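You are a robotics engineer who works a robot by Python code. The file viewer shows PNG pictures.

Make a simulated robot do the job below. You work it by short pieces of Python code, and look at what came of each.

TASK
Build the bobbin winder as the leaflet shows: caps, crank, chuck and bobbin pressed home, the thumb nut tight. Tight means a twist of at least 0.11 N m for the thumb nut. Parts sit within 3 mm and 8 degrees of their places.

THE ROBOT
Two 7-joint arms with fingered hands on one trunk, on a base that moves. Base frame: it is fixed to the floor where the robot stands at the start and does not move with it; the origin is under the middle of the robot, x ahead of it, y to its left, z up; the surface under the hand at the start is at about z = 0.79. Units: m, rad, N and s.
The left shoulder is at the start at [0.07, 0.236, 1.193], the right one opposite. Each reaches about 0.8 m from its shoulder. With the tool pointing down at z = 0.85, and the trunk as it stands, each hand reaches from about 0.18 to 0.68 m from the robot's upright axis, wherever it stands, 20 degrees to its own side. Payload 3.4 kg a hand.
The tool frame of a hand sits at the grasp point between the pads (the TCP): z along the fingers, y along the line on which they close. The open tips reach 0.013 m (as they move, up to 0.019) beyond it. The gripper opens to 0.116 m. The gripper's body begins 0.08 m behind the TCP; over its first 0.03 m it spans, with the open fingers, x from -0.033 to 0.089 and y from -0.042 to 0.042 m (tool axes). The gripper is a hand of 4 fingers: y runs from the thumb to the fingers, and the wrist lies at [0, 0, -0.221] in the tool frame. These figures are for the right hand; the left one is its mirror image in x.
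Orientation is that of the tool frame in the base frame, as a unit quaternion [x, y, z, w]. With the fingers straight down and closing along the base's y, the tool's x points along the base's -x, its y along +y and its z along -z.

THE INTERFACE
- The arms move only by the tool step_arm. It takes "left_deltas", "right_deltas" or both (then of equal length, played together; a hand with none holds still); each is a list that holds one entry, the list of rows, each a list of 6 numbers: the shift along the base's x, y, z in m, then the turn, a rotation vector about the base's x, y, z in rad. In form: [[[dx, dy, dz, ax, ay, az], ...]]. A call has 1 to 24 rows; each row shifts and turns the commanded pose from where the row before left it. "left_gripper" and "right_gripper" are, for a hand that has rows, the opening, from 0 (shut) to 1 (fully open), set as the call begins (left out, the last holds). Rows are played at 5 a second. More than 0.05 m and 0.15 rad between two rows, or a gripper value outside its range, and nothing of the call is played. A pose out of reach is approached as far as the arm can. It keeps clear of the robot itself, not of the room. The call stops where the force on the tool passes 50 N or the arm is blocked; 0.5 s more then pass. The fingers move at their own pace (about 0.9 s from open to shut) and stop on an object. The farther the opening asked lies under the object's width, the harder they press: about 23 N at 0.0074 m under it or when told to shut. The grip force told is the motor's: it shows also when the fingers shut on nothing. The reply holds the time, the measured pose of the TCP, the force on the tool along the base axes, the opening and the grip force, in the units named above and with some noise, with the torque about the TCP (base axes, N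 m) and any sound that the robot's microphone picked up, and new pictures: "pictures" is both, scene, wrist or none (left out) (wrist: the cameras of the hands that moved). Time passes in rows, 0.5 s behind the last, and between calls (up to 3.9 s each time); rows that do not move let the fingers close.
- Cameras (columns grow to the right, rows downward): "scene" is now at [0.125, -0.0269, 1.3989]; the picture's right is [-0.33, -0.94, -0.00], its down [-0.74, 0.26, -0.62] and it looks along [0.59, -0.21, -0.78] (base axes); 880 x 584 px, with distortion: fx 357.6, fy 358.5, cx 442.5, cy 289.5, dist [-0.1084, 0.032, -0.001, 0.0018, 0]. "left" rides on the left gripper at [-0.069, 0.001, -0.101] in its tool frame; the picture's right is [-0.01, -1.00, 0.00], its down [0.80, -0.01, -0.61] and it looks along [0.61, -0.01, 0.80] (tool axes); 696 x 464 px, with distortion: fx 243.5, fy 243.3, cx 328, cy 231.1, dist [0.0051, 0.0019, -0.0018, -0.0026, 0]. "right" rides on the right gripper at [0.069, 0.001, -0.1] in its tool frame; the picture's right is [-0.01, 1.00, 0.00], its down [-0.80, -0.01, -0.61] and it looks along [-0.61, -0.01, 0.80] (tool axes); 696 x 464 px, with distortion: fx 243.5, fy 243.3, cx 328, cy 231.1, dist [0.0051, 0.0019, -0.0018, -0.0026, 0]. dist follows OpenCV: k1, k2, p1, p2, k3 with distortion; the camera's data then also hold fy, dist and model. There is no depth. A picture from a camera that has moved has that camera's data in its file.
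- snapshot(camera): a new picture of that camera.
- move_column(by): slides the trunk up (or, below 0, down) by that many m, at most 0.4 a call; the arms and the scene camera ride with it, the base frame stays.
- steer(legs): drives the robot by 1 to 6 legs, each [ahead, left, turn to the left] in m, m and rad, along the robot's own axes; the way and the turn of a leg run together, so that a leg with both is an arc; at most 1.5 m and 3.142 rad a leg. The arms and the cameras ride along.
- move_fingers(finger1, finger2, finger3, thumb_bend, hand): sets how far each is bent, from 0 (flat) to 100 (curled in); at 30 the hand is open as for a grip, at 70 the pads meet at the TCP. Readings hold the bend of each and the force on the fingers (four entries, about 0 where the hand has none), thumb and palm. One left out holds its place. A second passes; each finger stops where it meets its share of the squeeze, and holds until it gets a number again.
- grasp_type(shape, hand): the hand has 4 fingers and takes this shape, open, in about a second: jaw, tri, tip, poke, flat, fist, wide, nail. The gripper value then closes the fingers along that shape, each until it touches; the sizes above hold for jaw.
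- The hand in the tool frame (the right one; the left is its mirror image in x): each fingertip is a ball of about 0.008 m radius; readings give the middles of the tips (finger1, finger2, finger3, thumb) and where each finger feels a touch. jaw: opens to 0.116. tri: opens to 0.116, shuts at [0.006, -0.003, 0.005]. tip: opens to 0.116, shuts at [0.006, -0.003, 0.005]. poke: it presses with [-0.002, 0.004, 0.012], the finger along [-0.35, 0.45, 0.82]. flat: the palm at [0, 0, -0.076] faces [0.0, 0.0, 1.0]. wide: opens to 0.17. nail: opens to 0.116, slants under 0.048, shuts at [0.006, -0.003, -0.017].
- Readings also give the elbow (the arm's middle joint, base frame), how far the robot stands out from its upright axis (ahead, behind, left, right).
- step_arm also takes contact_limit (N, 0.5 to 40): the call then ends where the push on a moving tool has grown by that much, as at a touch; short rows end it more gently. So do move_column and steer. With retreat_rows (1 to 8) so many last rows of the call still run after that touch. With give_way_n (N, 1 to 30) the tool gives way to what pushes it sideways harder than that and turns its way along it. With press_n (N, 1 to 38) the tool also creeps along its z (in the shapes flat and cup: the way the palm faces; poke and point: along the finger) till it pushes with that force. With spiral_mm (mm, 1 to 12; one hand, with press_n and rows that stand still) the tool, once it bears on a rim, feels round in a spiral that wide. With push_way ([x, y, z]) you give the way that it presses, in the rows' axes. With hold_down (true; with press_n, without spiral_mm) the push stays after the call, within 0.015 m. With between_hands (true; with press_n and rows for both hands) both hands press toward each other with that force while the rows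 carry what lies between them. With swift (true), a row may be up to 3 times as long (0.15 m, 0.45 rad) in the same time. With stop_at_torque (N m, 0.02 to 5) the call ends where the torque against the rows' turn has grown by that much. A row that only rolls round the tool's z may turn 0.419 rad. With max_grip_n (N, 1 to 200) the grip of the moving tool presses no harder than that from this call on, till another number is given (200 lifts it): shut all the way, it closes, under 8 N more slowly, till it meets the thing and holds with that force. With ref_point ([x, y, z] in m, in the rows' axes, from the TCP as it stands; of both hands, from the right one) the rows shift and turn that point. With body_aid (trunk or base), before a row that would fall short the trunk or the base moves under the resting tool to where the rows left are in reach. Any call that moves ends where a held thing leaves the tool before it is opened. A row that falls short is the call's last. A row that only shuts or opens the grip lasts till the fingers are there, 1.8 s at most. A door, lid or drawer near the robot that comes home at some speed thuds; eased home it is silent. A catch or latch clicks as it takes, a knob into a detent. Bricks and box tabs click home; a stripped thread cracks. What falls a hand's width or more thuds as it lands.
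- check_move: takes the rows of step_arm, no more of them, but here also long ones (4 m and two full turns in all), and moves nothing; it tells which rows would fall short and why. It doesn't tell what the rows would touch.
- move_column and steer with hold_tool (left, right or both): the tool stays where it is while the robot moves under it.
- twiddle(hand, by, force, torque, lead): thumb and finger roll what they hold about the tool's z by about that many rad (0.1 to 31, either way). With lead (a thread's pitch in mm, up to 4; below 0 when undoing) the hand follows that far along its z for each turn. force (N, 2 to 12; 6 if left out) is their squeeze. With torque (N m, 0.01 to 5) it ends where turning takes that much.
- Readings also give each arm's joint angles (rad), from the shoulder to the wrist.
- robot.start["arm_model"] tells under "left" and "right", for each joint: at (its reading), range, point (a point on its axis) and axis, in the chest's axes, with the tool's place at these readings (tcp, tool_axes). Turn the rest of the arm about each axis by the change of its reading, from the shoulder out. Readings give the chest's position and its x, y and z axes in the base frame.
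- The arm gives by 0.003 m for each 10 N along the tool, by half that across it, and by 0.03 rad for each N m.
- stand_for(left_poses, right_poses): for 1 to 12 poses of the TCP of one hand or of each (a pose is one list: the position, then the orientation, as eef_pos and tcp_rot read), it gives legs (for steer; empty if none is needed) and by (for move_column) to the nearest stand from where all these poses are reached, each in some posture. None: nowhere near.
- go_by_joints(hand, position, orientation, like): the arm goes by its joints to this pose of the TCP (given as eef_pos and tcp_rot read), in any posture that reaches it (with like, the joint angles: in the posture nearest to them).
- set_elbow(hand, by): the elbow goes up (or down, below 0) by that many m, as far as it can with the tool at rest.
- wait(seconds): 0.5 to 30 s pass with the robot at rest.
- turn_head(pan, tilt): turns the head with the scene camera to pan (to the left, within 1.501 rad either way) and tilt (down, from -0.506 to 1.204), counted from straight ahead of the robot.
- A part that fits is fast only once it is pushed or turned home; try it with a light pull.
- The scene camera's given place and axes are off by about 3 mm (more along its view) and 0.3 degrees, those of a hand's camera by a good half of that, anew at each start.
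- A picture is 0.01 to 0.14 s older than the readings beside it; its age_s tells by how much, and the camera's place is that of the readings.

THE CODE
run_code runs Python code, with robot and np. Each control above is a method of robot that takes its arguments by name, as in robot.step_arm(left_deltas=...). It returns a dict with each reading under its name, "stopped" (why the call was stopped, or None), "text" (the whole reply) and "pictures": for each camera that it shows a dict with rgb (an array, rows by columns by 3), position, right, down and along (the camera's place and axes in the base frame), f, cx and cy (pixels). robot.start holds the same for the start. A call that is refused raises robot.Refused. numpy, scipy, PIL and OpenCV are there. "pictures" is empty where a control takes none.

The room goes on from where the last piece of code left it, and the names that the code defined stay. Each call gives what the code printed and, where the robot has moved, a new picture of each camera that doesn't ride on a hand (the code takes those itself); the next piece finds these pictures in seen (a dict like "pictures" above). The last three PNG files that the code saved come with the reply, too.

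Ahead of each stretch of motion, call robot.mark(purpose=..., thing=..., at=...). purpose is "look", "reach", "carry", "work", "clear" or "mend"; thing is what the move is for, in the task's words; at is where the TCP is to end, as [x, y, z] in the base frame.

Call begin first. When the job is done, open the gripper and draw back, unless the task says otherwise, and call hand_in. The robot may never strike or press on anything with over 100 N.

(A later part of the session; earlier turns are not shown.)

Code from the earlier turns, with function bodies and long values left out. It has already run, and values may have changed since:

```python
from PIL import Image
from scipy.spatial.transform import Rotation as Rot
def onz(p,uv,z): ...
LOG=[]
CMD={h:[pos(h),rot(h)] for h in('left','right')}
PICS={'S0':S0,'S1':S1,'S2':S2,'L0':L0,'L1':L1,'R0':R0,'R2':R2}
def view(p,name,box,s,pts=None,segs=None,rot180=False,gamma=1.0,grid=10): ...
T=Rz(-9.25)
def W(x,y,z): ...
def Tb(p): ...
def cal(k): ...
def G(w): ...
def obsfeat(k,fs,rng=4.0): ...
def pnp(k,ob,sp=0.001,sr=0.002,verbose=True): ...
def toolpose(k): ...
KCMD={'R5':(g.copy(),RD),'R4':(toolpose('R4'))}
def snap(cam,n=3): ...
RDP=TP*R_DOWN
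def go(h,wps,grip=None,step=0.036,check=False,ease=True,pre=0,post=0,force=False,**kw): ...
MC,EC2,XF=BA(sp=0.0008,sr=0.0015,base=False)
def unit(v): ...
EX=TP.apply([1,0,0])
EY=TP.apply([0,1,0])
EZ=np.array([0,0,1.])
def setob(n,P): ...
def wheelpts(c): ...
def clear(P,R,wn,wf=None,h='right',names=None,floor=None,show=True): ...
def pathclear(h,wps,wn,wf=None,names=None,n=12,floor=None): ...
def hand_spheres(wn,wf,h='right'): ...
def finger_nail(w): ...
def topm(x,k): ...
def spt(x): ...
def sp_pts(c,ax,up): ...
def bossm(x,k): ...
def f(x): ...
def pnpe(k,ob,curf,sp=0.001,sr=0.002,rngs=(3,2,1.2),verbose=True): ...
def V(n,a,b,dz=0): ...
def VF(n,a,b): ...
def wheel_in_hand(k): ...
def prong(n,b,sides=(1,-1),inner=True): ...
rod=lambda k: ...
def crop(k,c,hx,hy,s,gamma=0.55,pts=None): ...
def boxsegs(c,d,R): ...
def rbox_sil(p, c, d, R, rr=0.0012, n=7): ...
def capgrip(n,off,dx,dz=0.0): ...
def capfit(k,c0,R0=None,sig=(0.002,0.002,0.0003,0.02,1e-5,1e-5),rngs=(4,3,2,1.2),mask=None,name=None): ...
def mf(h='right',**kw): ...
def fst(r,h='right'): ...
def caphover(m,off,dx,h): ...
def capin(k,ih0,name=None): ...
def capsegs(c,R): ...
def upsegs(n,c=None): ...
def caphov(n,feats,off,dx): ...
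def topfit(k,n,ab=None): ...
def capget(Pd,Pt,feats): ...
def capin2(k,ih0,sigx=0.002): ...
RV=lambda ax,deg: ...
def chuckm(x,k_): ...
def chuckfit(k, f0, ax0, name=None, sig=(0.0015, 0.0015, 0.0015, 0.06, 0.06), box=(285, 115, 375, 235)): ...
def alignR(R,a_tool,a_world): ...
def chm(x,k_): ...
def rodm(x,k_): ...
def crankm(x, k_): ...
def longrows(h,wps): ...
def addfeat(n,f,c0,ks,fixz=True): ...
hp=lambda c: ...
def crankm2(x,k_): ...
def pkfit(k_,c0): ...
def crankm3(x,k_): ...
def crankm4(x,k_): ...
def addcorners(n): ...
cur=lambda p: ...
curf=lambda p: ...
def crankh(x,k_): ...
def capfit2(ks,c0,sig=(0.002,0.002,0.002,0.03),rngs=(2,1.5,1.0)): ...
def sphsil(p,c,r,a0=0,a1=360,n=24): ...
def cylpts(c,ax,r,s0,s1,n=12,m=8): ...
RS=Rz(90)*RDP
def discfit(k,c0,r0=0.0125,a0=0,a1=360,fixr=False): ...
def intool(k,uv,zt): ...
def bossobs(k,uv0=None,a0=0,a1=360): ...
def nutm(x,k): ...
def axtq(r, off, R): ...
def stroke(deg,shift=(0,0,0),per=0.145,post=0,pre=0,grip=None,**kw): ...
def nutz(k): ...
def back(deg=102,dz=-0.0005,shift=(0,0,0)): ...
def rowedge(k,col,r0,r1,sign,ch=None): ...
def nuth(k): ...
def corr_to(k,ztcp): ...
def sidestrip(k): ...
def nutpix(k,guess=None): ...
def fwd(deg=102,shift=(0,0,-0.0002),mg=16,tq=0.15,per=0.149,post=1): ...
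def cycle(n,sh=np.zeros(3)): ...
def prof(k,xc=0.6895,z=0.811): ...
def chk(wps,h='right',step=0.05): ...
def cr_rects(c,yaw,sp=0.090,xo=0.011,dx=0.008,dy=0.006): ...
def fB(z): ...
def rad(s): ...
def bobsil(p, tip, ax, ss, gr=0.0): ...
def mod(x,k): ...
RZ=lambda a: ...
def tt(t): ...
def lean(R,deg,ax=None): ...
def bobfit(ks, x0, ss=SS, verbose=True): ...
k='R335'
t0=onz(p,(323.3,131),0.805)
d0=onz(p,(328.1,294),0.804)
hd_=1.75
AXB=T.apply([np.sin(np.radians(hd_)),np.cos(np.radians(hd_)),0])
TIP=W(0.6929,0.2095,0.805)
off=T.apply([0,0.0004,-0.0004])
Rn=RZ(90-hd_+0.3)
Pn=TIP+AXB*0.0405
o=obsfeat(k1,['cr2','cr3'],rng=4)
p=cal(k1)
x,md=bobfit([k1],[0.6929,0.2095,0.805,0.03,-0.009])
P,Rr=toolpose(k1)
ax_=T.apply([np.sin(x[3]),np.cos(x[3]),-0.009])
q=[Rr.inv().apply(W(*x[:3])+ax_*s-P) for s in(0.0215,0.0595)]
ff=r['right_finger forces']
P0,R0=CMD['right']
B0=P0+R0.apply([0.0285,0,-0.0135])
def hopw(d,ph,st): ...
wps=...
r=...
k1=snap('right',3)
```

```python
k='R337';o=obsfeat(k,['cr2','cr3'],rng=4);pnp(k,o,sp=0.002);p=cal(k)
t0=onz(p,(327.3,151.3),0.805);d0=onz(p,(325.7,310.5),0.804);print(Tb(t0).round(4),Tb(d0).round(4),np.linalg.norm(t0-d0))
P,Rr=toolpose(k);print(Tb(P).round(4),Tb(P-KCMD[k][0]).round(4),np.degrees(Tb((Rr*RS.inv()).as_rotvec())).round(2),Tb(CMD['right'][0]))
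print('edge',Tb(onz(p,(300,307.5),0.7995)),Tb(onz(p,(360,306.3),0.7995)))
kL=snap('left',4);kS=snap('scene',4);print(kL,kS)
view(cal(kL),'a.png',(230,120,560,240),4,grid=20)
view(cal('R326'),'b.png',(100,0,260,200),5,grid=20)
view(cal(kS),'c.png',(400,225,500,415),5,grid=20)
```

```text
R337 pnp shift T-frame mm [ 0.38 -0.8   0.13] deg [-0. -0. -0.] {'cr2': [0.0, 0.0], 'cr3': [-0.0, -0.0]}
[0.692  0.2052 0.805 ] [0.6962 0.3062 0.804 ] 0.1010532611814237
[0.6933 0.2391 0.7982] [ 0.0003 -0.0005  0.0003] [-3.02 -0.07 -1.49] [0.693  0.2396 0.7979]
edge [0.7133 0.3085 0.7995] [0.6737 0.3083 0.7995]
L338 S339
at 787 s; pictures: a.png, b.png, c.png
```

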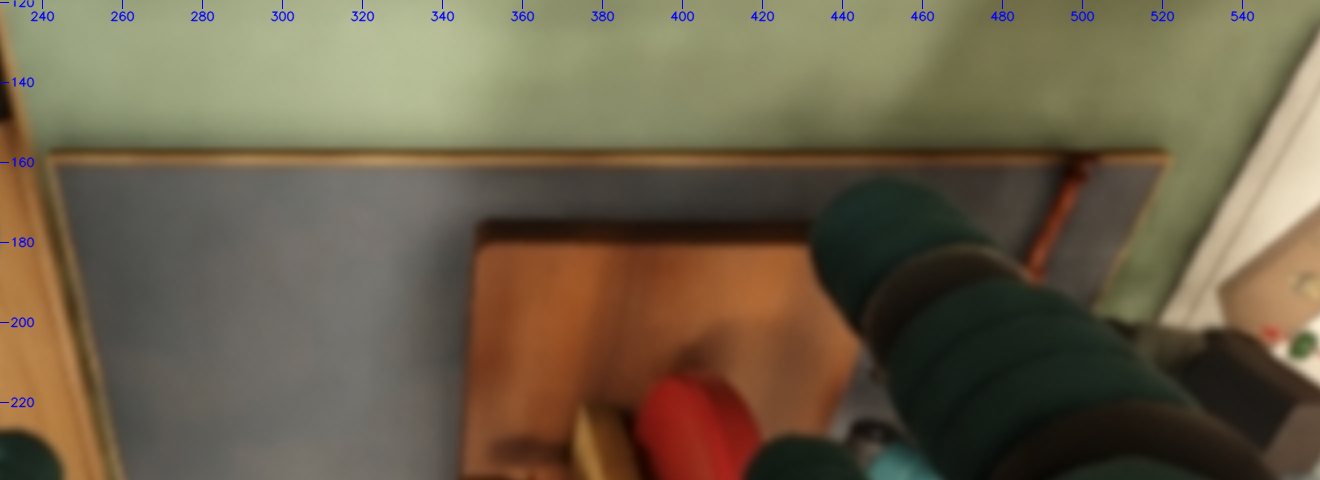

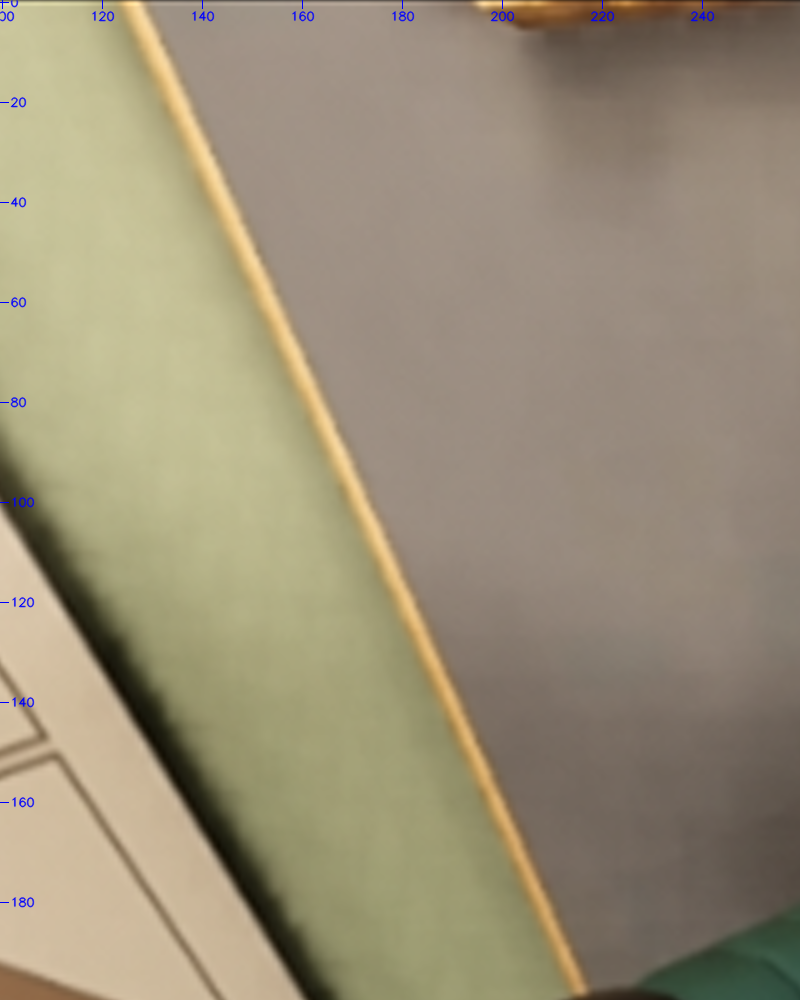

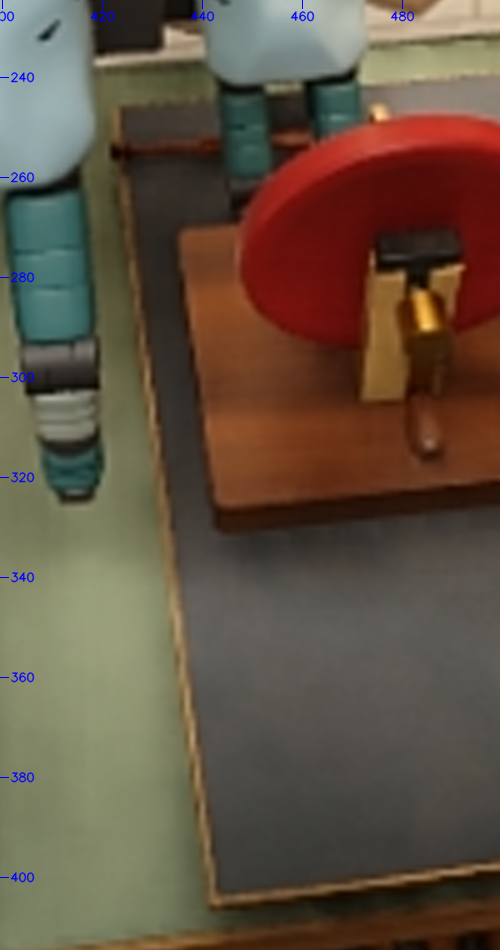

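```python
for i,r in enumerate(LOG):
    h='right'
    if h+'_gripper_force' in r and (122<=i<=132):
        print(i,r['clock'],r[h+'_shape'],Tb(r[h+'_eef_pos']).round(4),np.degrees(Tb((Rot.from_quat(r[h+'_tcp_rot'])*RDP.inv()).as_rotvec())).round(0),r[h+'_gripper_width'],r[h+'_gripper_force'],r[h+'_finger forces'],r.get(h+'_touch'),tt(r[h+'_fingertips']),(r['stopped'] or '')[30:60],r.get('heard',''))
ks_=[k for k in PICS if k[0]=='R' and 156<int(k[1:])<172];print([(k,Tb(PICS[k]['_read'][0]).round(3).tolist()) for k in ks_])
ims=[view(cal(k),None,(250,100,410,300),2.8,grid=20,gamma=0.8) for k in ks_[:8]]
while len(ims)<8: ims.append(ims[0]*0)
Image.fromarray(np.vstack([np.hstack(ims[:4]),np.hstack(ims[4:8])])).save('a.png')
print(LOG[-2]['stopped'],'|',LOG[-1]['stopped'])
```

```text
122 300.2 tip [ 0.5697 -0.0996  0.8566] [ 8. -8. 90.] 0.0341 0.0 [0.1, 0.1, 0.1, 0.0, 0.0, 0.0] None [[18, 26, 5], [-19, 25, 5], [-19, -24, 3], [18, -25, 4]]  
123 302.0 tip [ 0.5717 -0.0989  0.8335] [ 8. -8. 88.] 0.0298 0.1 [0.0, 0.0, 0.0, 0.0, 0.1, 0.0] None [[19, 22, 4], [-19, 23, 4], [-19, -23, 5], [18, -23, 5]]  
124 304.2 tip [ 0.5715 -0.0989  0.8335] [ 8. -8. 88.] 0.0093 22.8 [20.3, 0.0, 0.0, 0.1, 19.9, 0.0] [[0.0179, 0.0092, 0.0035], None, None, [0.0181, -0.0069, 0.004]] [[19, 13, 3], [-19, 5, 4], [-18, -4, 3], [18, -12, 3]]  
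125 305.4 tip [ 0.5742 -0.1006  0.8492] [ 8. -8. 88.] 0.0093 22.7 [20.2, 0.1, 0.0, 0.0, 19.7, 0.0] [[0.0175, 0.0104, 0.004], None, None, [0.0179, -0.007, 0.0043]] [[19, 13, 3], [-19, 5, 4], [-18, -4, 3], [18, -12, 3]]  
126 308.9 tip [0.4821 0.1023 0.9045] [ 16.  -0. 176.] 0.0002 0.7 [0.1, 0.1, 0.1, 0.0, 0.0, 0.1] None [[18, 8, 5], [-19, 7, 6], [-18, -6, 6], [18, -8, 4]] : the held thing left the tool thud
127 311.2 tip [0.4661 0.0938 0.8365] [  -3.   -1. -173.] 0.0312 0.0 [0.0, 0.0, 0.1, 0.1, 0.1, 0.0] None [[18, 25, 6], [-19, 24, 5], [-19, -24, 5], [18, -23, 5]]  
128 313.8 tip [0.4671 0.0947 0.8135] [  -3.   -0. -173.] 0.0262 0.1 [0.5, 0.0, 0.0, 0.0, 0.7, 0.0] [[0.0232, 0.022, 0.0141], None, None, [0.0231, -0.0231, 0.0139]] [[19, 20, 5], [-19, 21, 4], [-19, -22, 4], [19, -21, 4]] : the force on the tool change 
129 314.6 tip [0.4669 0.0952 0.8128] [  -3.   -0. -173.] 0.0257 0.1 [0.0, 0.0, 0.1, 0.0, 4.1, 0.0] [None, None, None, [0.0225, -0.0214, 0.0141]] [[19, 22, 4], [-19, 21, 4], [-19, -22, 4], [18, -21, 5]]  
130 316.4 tip [0.4669 0.0941 0.8132] [  -3.   -1. -173.] 0.0101 10.5 [11.1, 0.0, 0.1, 0.0, 8.4, 0.0] [[0.0188, 0.0095, 0.006], None, None, [0.018, -0.0085, 0.0037]] [[19, 15, 4], [-19, 6, 4], [-19, -5, 4], [20, -13, 4]]  
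131 319.0 tip [0.4896 0.1476 0.8914] [  -3.   -0. -180.] 0.0095 9.8 [8.4, 0.0, 0.0, 0.0, 8.3, 0.0] [[0.0187, 0.0095, 0.0043], None, None, [0.018, -0.0087, 0.0042]] [[19, 15, 4], [-19, 6, 4], [-19, -5, 4], [20, -13, 4]]  
132 321.8 tip [0.5091 0.1477 0.8917] [  -3.   -0. -180.] 0.0095 9.5 [8.6, 0.1, 0.0, 0.0, 8.7, 0.1] [[0.0174, 0.0099, 0.004], None, None, [0.0179, -0.0086, 0.004]] [[19, 15, 4], [-19, 6, 4], [-19, -5, 4], [20, -13, 4]]  
[('R157', [0.49, 0.148, 0.891]), ('R159', [0.509, 0.148, 0.892]), ('R161', [0.516, 0.148, 0.892]), ('R163', [0.507, 0.147, 0.892]), ('R165', [0.472, -0.075, 0.864]), ('R168', [0.471, -0.074, 0.84]), ('R171', [0.471, -0.073, 0.84])]
None | stopped in row 4 (right hand): the held thing left the tool; the commanded pose is now the measured one
at 787 s; pictures: a.png
```

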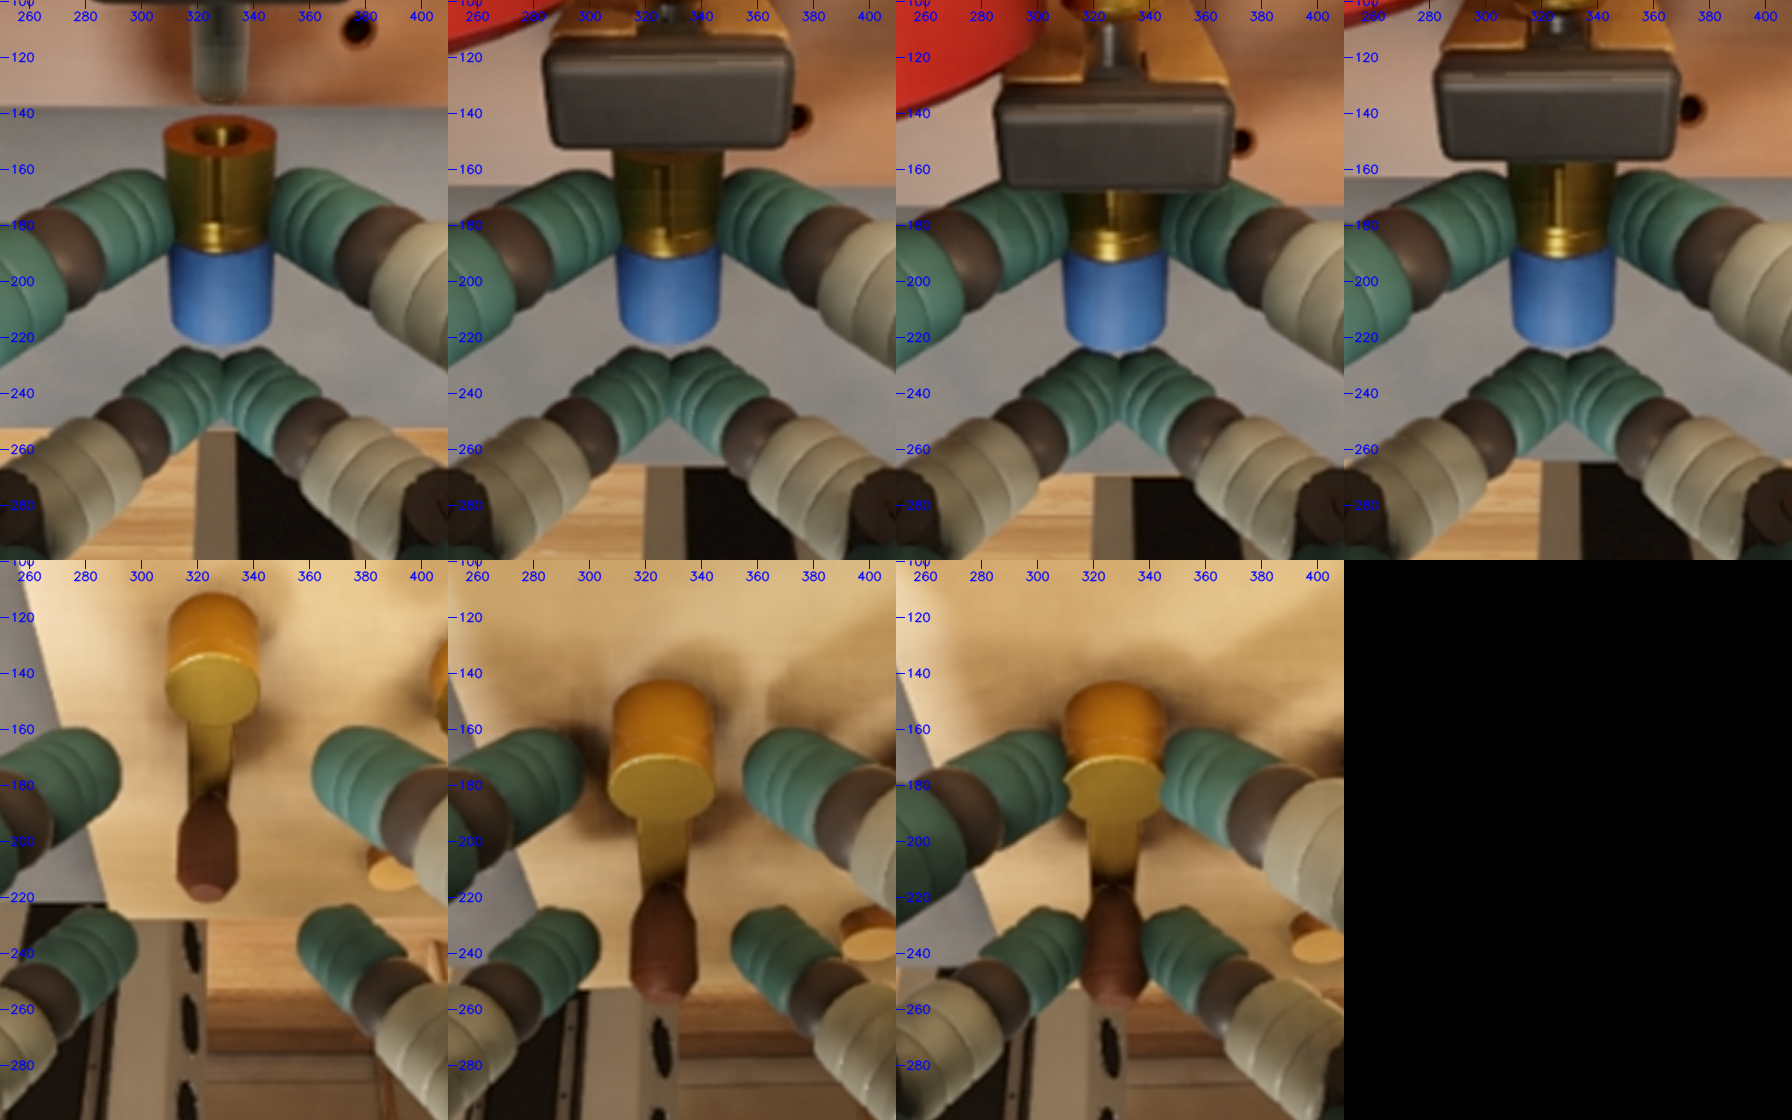

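```python
TIP=W(0.692,0.2052,0.805);hd_=np.degrees(np.arctan2(0.0042,0.101));AXB=T.apply([np.sin(np.radians(hd_)),np.cos(np.radians(hd_)),0])
FB=np.array([0.019,0,-0.0177])
Rn=Rot.from_rotvec(np.radians(3.5)*np.cross(AXB,EZ))*RZ(90-hd_)
print('rear pair higher by',(Rn.apply([-0.038,0,0])[2]*1000).round(1))
Bc=TIP+AXB*0.0215;Bc[2]=0.7999+0.009+0.0025
off=T.apply([0.0003,-0.0003,0.0]);Pn=Bc-Rn.apply(FB);print(Tb(Pn),clear(Pn-0.0025*EZ,Rn,0.013))
robot.mark(purpose='mend',thing='bobbin',at=Pn.tolist())
r=go('right',[(Pn-off+0.002*EZ,Rn,0.004),(Pn-off,Rn,0.002)],grip=G(0.014),pre=1,ease=False,max_grip_n=5)
r=go('right',[],pre=5,press_n=2,push_way=[0,0,-1]);fst(r)
k1=snap('right',3);o=obsfeat(k1,['cr2','cr3'],rng=4);pnp(k1,o,sp=0.002)
p=cal(k1);x,md=bobfit([k1],[0.692,0.2052,0.805,np.radians(hd_),-0.009]);P,Rr=toolpose(k1)
ax_=T.apply([np.sin(x[3]),np.cos(x[3]),-0.009]);q=[Rr.inv().apply(W(*x[:3])+ax_*s-P) for s in(0.0215,0.0595)];print(k1,x,np.round(q,4)*1000,Tb(P),Tb(P-CMD['right'][0]))
view(p,'a.png',(250,70,410,330),4,grid=20,gamma=0.8,pts=[W(*x[:3])+ax_*s for s in(0,0.0673,0.101)])
```

```text
rear pair higher by 2.3
[0.6936 0.2467 0.7949] {'plate': 2.2}
[788.5] r cmd=[0.6933 0.247  0.7949] read-cmd=[-0.4 -1.1 -0.9] cam-cmd=[ 0.2 -0.2  0.5] rot=[ 0.1 -0.  -0. ] F'=[0.8 0.7 0.5] Tq'=[ 0.02  0.   -0.02] w=0.0137 ff=[0.0, 0.0, 0.0, 0.1, 0.1, 0.1] stop=None
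[789.9] r cmd=[0.6933 0.247  0.7949] read-cmd=[-1.2  0.9 -2.4] cam-cmd=[-0.9 -0.3 -2.5] rot=[ 0.2 -0.1 -0.1] F'=[-0.5  0.9  1.6] Tq'=[-0.03 -0.   -0.06] w=0.0138 ff=[0.7, 0.0, 0.0, 0.0, 1.1, 0.1] stop=None
[789.9] nail w=0.0138 gf=0.1 bend=[71.0, 71.0, 71.0, 48.0] ff=[0.7, 0.0, 0.0, 0.0, 1.1, 0.1] F'=[-0.5  0.9  1.6] tips=[[18.8, 14.6, -17.5], [-18.7, 15.2, -16.3], [-19.4, -15.4, -17.9], [18.7, -15.1, -18.4]] touch=[[0.0237, 0.0123, -0.0088], None, None, [0.0232, -0.0113, -0.0085]]
R340 pnp shift T-frame mm [ 0.73 -0.1   0.49] deg [ 0.   -0.   -0.01] {'cr2': [0.0, 0.1], 'cr3': [-0.0, -0.1]}
med res px 0.21 n 46 sd 
R340 [ 0.6921  0.2052  0.805   0.0441 -0.009 ] [[ 19.1  -0.6 -13.2]
 [-18.8  -0.8 -10.4]] [0.6932 0.2466 0.7929] [ 0.0009 -0.0007  0.0005]
at 790 s; pictures: scene, a.png
```

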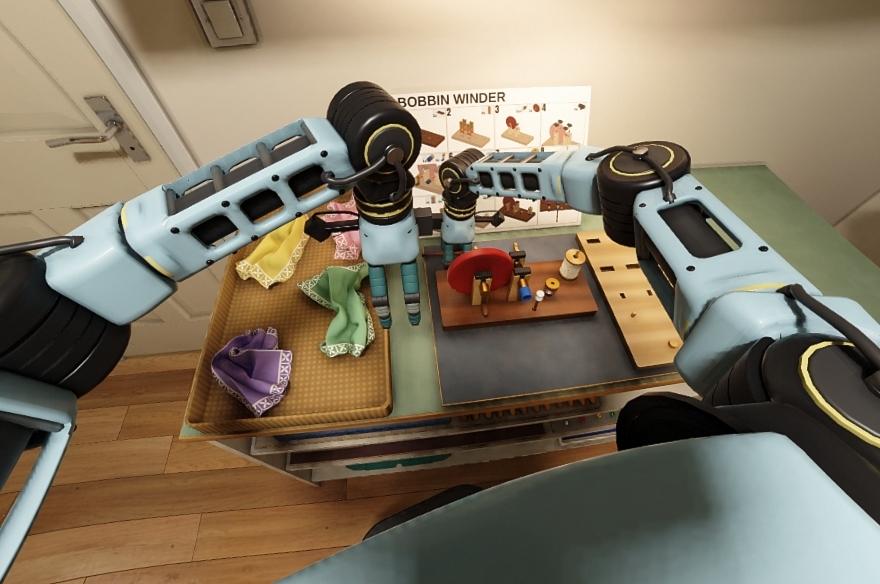

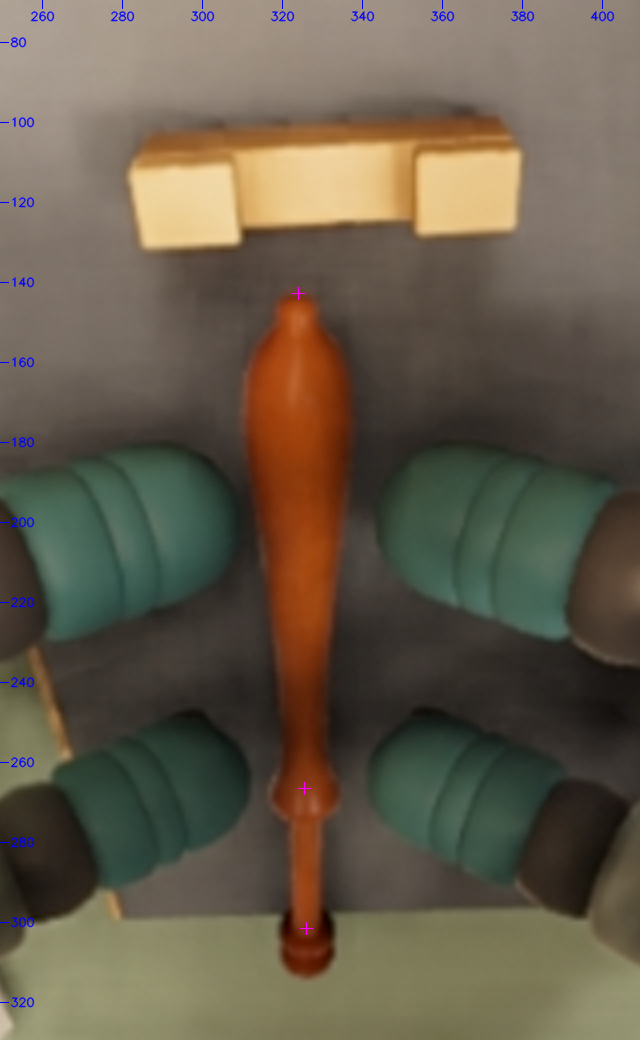

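```python
robot.mark(purpose='mend',thing='bobbin',at=W(0.6895,0.137,0.800).tolist())
r=go('right',[],pre=6,grip=G(0.0036),max_grip_n=2.5,press_n=1.5,push_way=[0,0,-1]);fst(r)
ff=r['right_finger forces'];k1=snap('right',2)
P0,R0=CMD['right'];F0=P0+R0.apply(FB)
def tw(d,yaw):
    Q=Rot.from_euler('z',yaw,degrees=True)*R0;return (F0+T.apply(np.array(d)/1000)-Q.apply(FB),Q,0.05)
wps=[tw([0,0,8],0),tw([-0.5,-5,13],0.5),tw([-1.3,-30,13.5],1.5),tw([-2.2,-70,13.5],2.3),tw([-3,-98,13.5],2.5),tw([-3,-107,11],2.5),tw([-3,-109,7.3],2.5)]
print(pathclear('right',wps,0.004))
k2=None
if min(ff[0],ff[4])>1.0 and max(ff[1],ff[2])<0.6:
    r=go('right',wps,ease=False);fst(r);k2=snap('right',3)
print(k1,k2)
Image.fromarray(np.hstack([view(cal(k),None,(250,70,410,340),4,grid=20,gamma=0.8) for k in(k1,k2) if k])).save('a.png')
```

```text
[791.2] r cmd=[0.6923 0.2473 0.7925] read-cmd=[-0.1  0.2 -0.1] cam-cmd=[ 0.2 -1.  -0.1] rot=[0.  0.  0.1] F'=[0.5 0.5 1. ] Tq'=[-0.04  0.    0.04] w=0.0051 ff=[1.6, 0.0, 0.0, 0.0, 2.8, 0.0] stop=None
[791.2] nail w=0.0051 gf=3.1 bend=[73.0, 75.0, 75.0, 49.0] ff=[1.6, 0.0, 0.0, 0.0, 2.8, 0.0] F'=[0.5 0.5 1. ] tips=[[19.2, 11.4, -17.2], [-19.2, 8.5, -17.8], [-18.9, -9.0, -18.4], [18.6, -10.4, -18.2]] touch=[[0.0191, 0.0055, -0.0146], None, None, [0.02, -0.005, -0.0132]]
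{'plate': 1.7, 'cradle': 2.6}
[792.3] r cmd=[0.6885 0.1379 0.7997] read-cmd=[  4.3 105.1   0.5] cam-cmd=[  6.1 105.8   2.6] rot=[ 0.   0.1 -2.4] F'=[-0.1 -0.3  0.4] Tq'=[-0.06  0.    0.  ] w=0.0032 ff=[0.0, 0.0, 0.0, 0.1, 0.1, 0.1] stop=stopped in row 4 (right hand): the held thing left the tool; the comma
[792.3] nail w=0.0032 gf=0.1 bend=[74.0, 74.0, 74.0, 51.0] ff=[0.0, 0.0, 0.0, 0.1, 0.1, 0.1] F'=[-0.1 -0.3  0.4] tips=[[19.0, 10.0, -17.8], [-19.3, 10.6, -17.6], [-19.4, -9.9, -18.0], [18.6, -9.3, -16.7]] touch=None
R341 R342
at 792 s; pictures: scene, a.png
```

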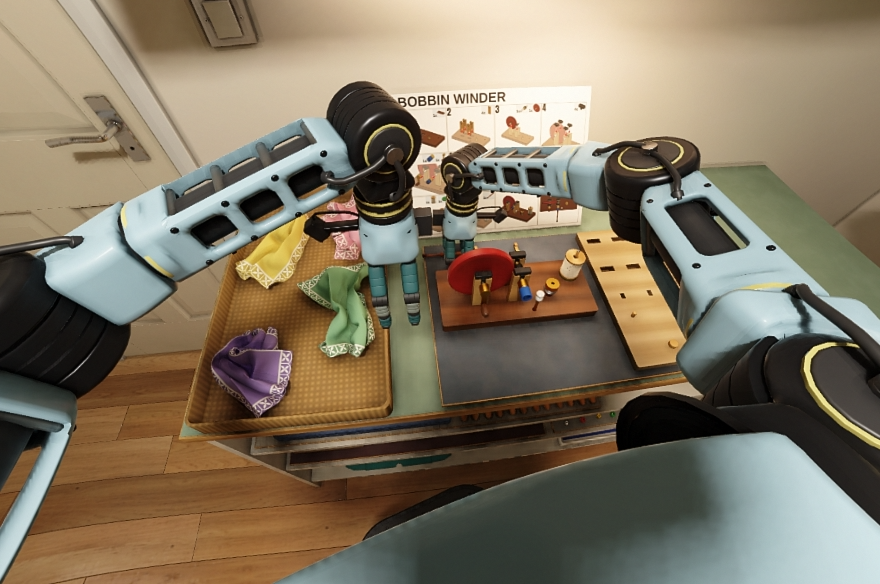

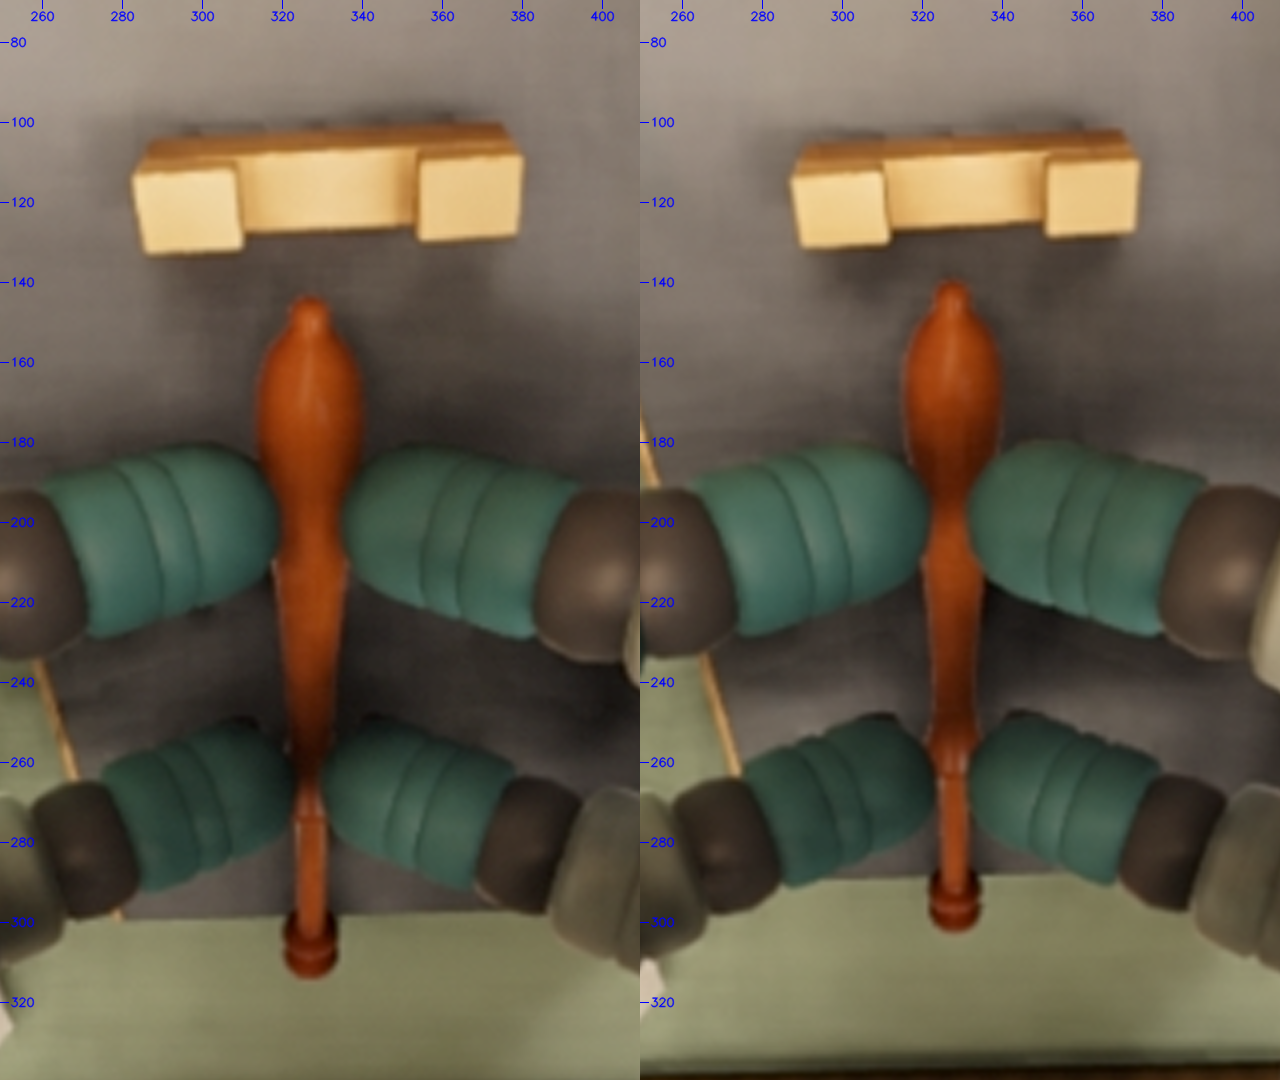

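```python
k='R342';o=obsfeat(k,['cr2','cr3'],rng=4);pnp(k,o,sp=0.002);p=cal(k)
t0=onz(p,(327.7,139.5),0.805);d0=onz(p,(328.1,291.5),0.804);print(Tb(t0).round(4),Tb(d0).round(4))
off=toolpose(k)[0]-KCMD[k][0];print(Tb(off))
AXB=unit((d0-t0)*[1,1,0]);hd_=np.degrees(np.arctan2(Tb(AXB)[0],Tb(AXB)[1]));TIP=t0.copy()
Rn=RZ(90-hd_);Pn=TIP+AXB*0.043;Pn[2]=0.7945
robot.mark(purpose='mend',thing='bobbin',at=Pn.tolist())
r=go('right',[(Pn-off,Rn,0.004)],grip=G(0.018),pre=1,ease=False,max_grip_n=5)
r=go('right',[],pre=5,press_n=3);fst(r)
k1=snap('right',3);o=obsfeat(k1,['cr2','cr3'],rng=4);pnp(k1,o,sp=0.002)
p=cal(k1);x,md=bobfit([k1],[Tb(TIP)[0],Tb(TIP)[1],0.805,np.radians(hd_),-0.009]);P,Rr=toolpose(k1)
ax_=T.apply([np.sin(x[3]),np.cos(x[3]),-0.009]);q=[Rr.inv().apply(W(*x[:3])+ax_*s-P) for s in(0.024,0.062)];print(k1,x,np.round(q,4)*1000,Tb(P),Tb(P-CMD['right'][0]))
Image.fromarray(np.hstack([view(cal(kk),None,(250,70,410,330),4,grid=20,gamma=0.8) for kk in('R332',k1)])).save('a.png')
```

```text
R342 pnp shift T-frame mm [-1.52 -0.21  0.01] deg [-0.    0.01  0.  ] {'cr2': [0.0, 0.0], 'cr3': [0.0, -0.0]}
[0.6908 0.2044 0.805 ] [0.6952 0.3058 0.804 ]
[-0.0006  0.0001  0.0011]
[793.9] r cmd=[0.6933 0.2473 0.7934] read-cmd=[-0.2  1.9  0.3] cam-cmd=[ 0.1 -0.3 -1. ] rot=[ 0.  -0.   0.1] F'=[ 0.1 -0.2  0. ] Tq'=[-0.02  0.01 -0.03] w=0.0182 ff=[0.0, 0.1, 0.0, 0.0, 0.0, 0.0] stop=None
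[795.3] r cmd=[0.6933 0.2473 0.7934] read-cmd=[-0.7 -0.3 -2.5] cam-cmd=[-0.1  1.2 -2.9] rot=[ 0.  -0.1  0.2] F'=[0.4 0.8 2.4] Tq'=[-0.01 -0.03  0.04] w=0.0181 ff=[0.3, 0.9, 0.1, 0.0, 2.0, 0.1] stop=None
[795.3] nail w=0.0181 gf=0.0 bend=[70.0, 70.0, 69.0, 48.0] ff=[0.3, 0.9, 0.1, 0.0, 2.0, 0.1] F'=[0.4 0.8 2.4] tips=[[19.3, 16.6, -18.6], [-19.0, 16.7, -18.0], [-18.9, -17.1, -17.5], [18.4, -17.3, -17.5]] touch=[None, [-0.0188, 0.0145, -0.0088], None, [0.0204, -0.0148, -0.0074]]
R343 pnp shift T-frame mm [-0.32 -0.85  1.  ] deg [-0.  0. -0.] {'cr2': [0.0, 0.0], 'cr3': [-0.0, -0.0]}
med res px 0.24 n 46 sd 
R343 [ 0.691   0.2044  0.805   0.0386 -0.009 ] [[ 19.2   0.3 -13.3]
 [-18.8   0.1 -12.9]] [0.6928 0.2476 0.7915] [-0.     -0.0001  0.0008]
at 795 s; pictures: scene, a.png
```

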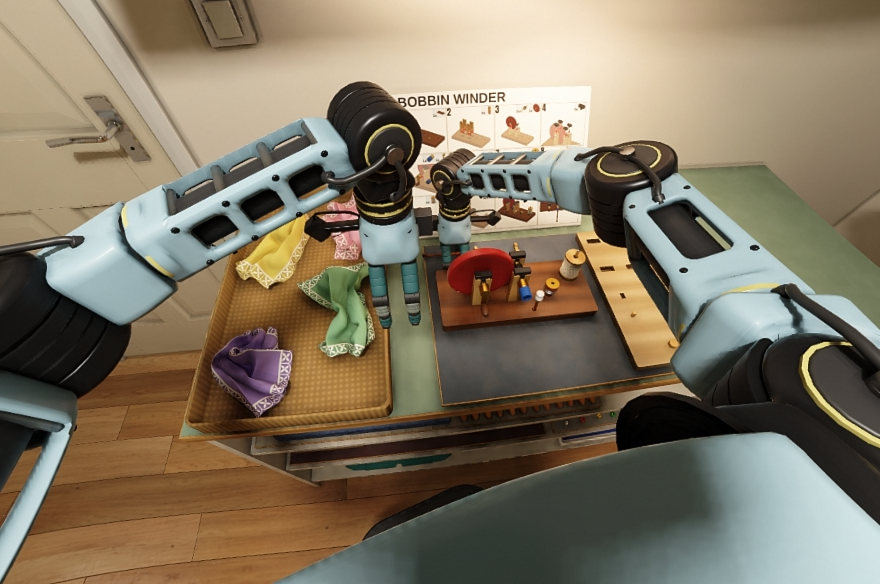

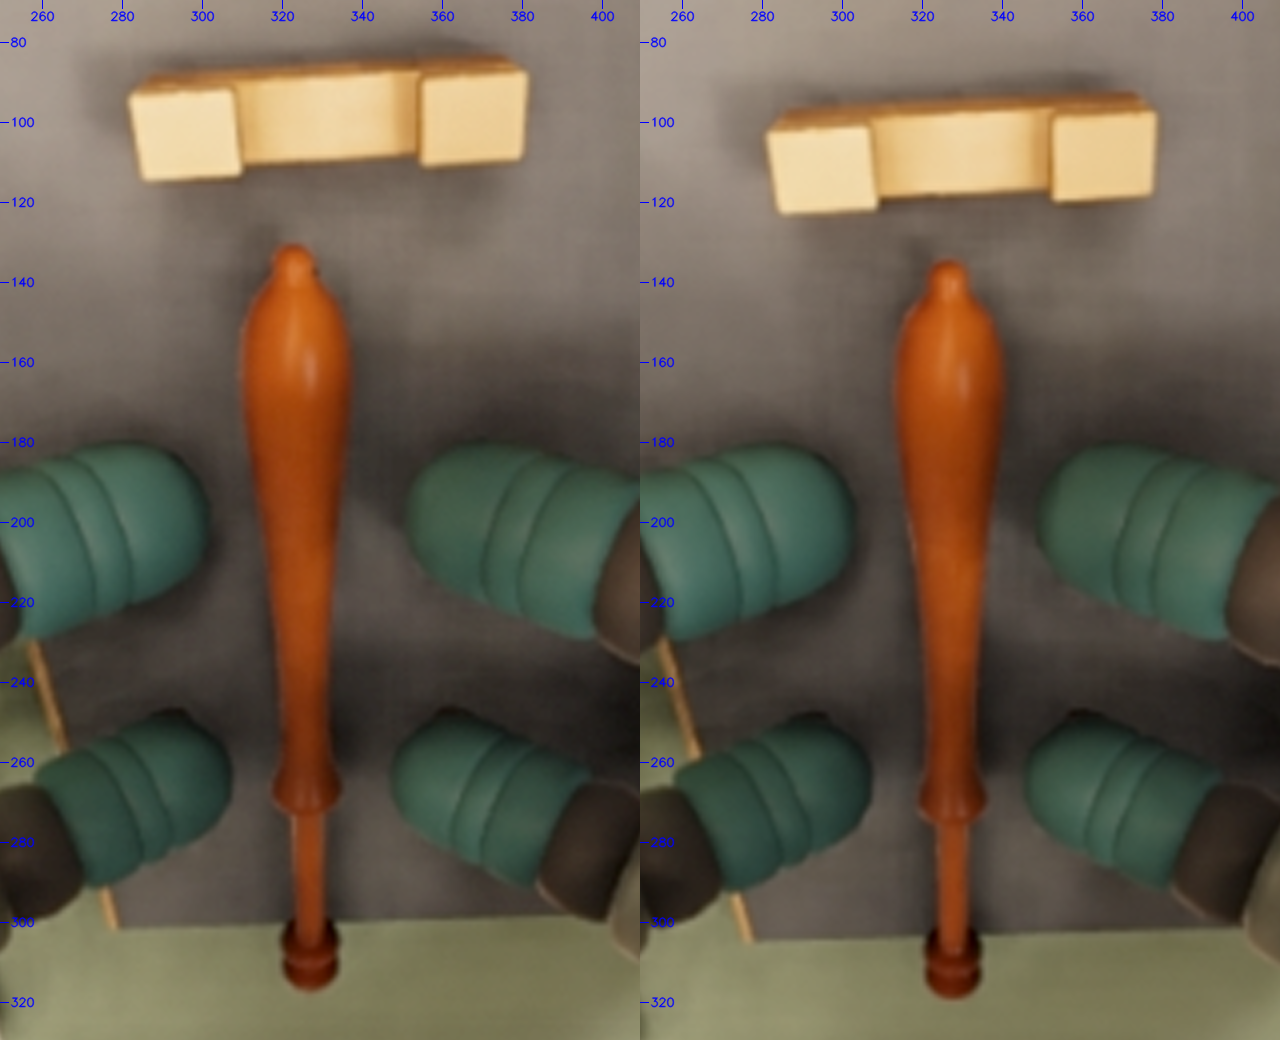

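```python
robot.mark(purpose='mend',thing='bobbin',at=W(0.6895,0.14,0.798).tolist())
P0,R0=CMD['right']
r=go('right',[(P0+0.0014*EY,R0)],post=6,grip=0,max_grip_n=5,press_n=3);fst(r)
ff=r['right_finger forces'];k1=snap('right',1)
P0,R0=CMD['right'];F0=P0+R0.apply(FB)
wps=[tw([0,0,8],0),tw([-0.3,-6,13],0.4),tw([-1.3,-48,13],1.5),tw([-2.2,-93,13],2.2),tw([-2.6,-107,11],2.2),tw([-2.6,-109,7.7],2.2)]
k2=None
if min(ff[0],ff[4])>2.5:
    r=go('right',wps,ease=False);fst(r);k2=snap('right',3)
print(k1,k2)
Image.fromarray(np.hstack([view(cal(k),None,(250,70,410,340),4,grid=20,gamma=0.8) for k in(k1,k2) if k])).save('a.png')
```

```text
[796.9] r cmd=[0.6929 0.2491 0.7907] read-cmd=[ 0.4 -0.  -0.5] cam-cmd=[1.3 0.8 1.3] rot=[ 0.  0. -0.] F'=[-1.4  0.5  2.8] Tq'=[ 0.05 -0.03 -0.01] w=0.0037 ff=[4.1, 2.9, 2.3, 0.1, 4.7, 0.0] stop=None
[796.9] nail w=0.0037 gf=5.0 bend=[74.0, 75.0, 75.0, 51.0] ff=[4.1, 2.9, 2.3, 0.1, 4.7, 0.0] F'=[-1.4  0.5  2.8] tips=[[19.0, 11.4, -18.5], [-19.0, 8.4, -17.3], [-19.4, -9.1, -18.4], [19.2, -8.8, -18.5]] touch=[[0.0193, 0.0046, -0.0155], [-0.02, 0.0038, -0.015], [-0.0212, -0.0033, -0.015], [0.0188, -0.0036, -0.0153]]
[798.4] r cmd=[0.6904 0.1405 0.7988] read-cmd=[-1.7  2.2  1. ] cam-cmd=[-0.7  2.1  2.1] rot=[ 0.  -0.2 -0.1] F'=[-0.6  4.1  5.1] Tq'=[-0.13  0.03  0.03] w=0.0022 ff=[4.2, 1.4, 1.8, 0.1, 4.9, 0.0] stop=None
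[798.4] nail w=0.0022 gf=4.9 bend=[75.0, 76.0, 76.0, 52.0] ff=[4.2, 1.4, 1.8, 0.1, 4.9, 0.0] F'=[-0.6  4.1  5.1] tips=[[19.3, 9.4, -18.6], [-18.8, 6.6, -19.1], [-18.9, -7.3, -19.7], [19.1, -8.1, -19.3]] touch=[[0.0226, 0.0049, -0.0112], [-0.0217, 0.0025, -0.0133], [-0.0218, -0.003, -0.0117], [0.022, -0.004, -0.0107]]
R344 R345
at 798 s; pictures: scene, a.png
```

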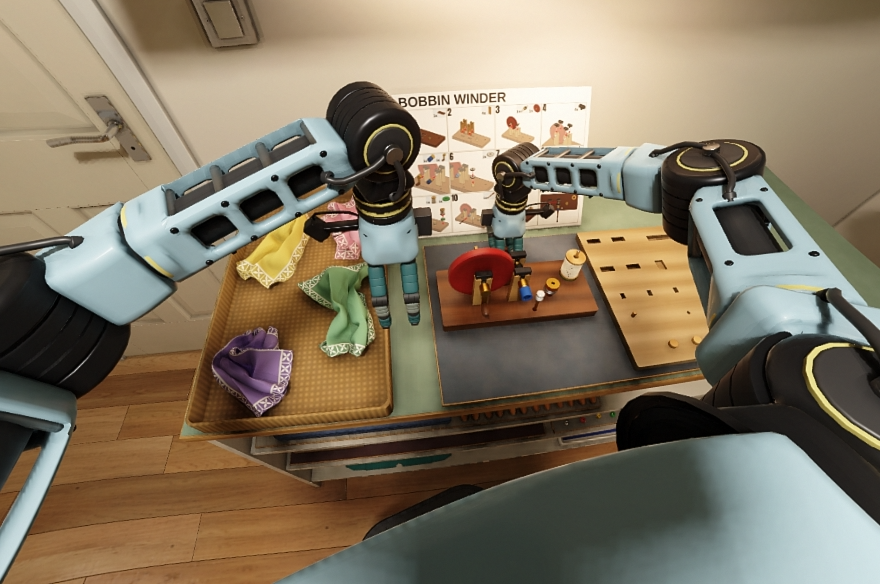

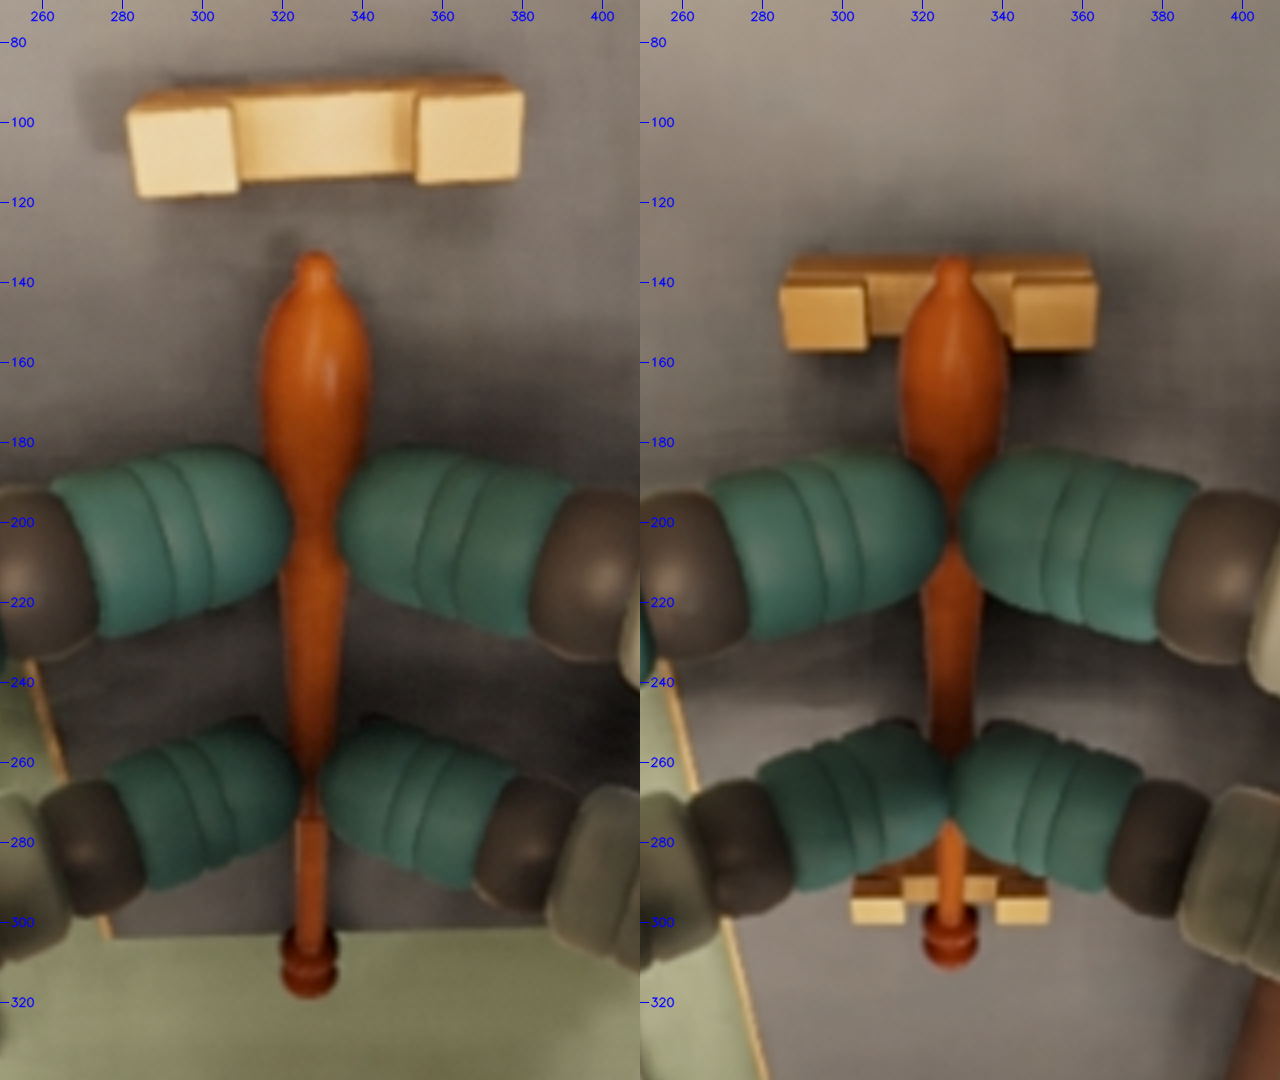

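```python
k='R345';o=obsfeat(k,['cr0','cr1','cr2','cr3'],rng=4);pnp(k,o,sp=0.002);p=cal(k)
P,Rr=toolpose(k);print(Tb(P).round(4),Tb(P-KCMD[k][0]).round(4))
for z in(0.809,0.810,0.811,0.812):
    t0=onz(p,(327.7,133.5),z);d0=onz(p,(327,299.7),z);print(z,Tb(t0).round(4),Tb(d0).round(4))
view(p,'a.png',(290,260,365,325),12,gamma=0.8)
kL=snap('left',4);view(cal(kL),'b.png',(400,200,500,300),9)
```

```text
R345 pnp shift T-frame mm [-0.75  0.28 -0.08] deg [-0.01  0.   -0.01] {'cr0': [0.1, 0.0], 'cr1': [-0.0, 0.0], 'cr2': [0.1, -0.0], 'cr3': [-0.2, -0.0]}
[0.689  0.1428 0.8008] [-0.0014  0.0023  0.002 ]
0.809 [0.6882 0.1009 0.809 ] [0.6894 0.2001 0.809 ]
0.81 [0.6882 0.1006 0.81  ] [0.6893 0.1988 0.81  ]
0.811 [0.6882 0.1003 0.811 ] [0.6893 0.1974 0.811 ]
0.812 [0.6882 0.1    0.812 ] [0.6893 0.1961 0.812 ]
at 798 s; pictures: a.png, b.png
```

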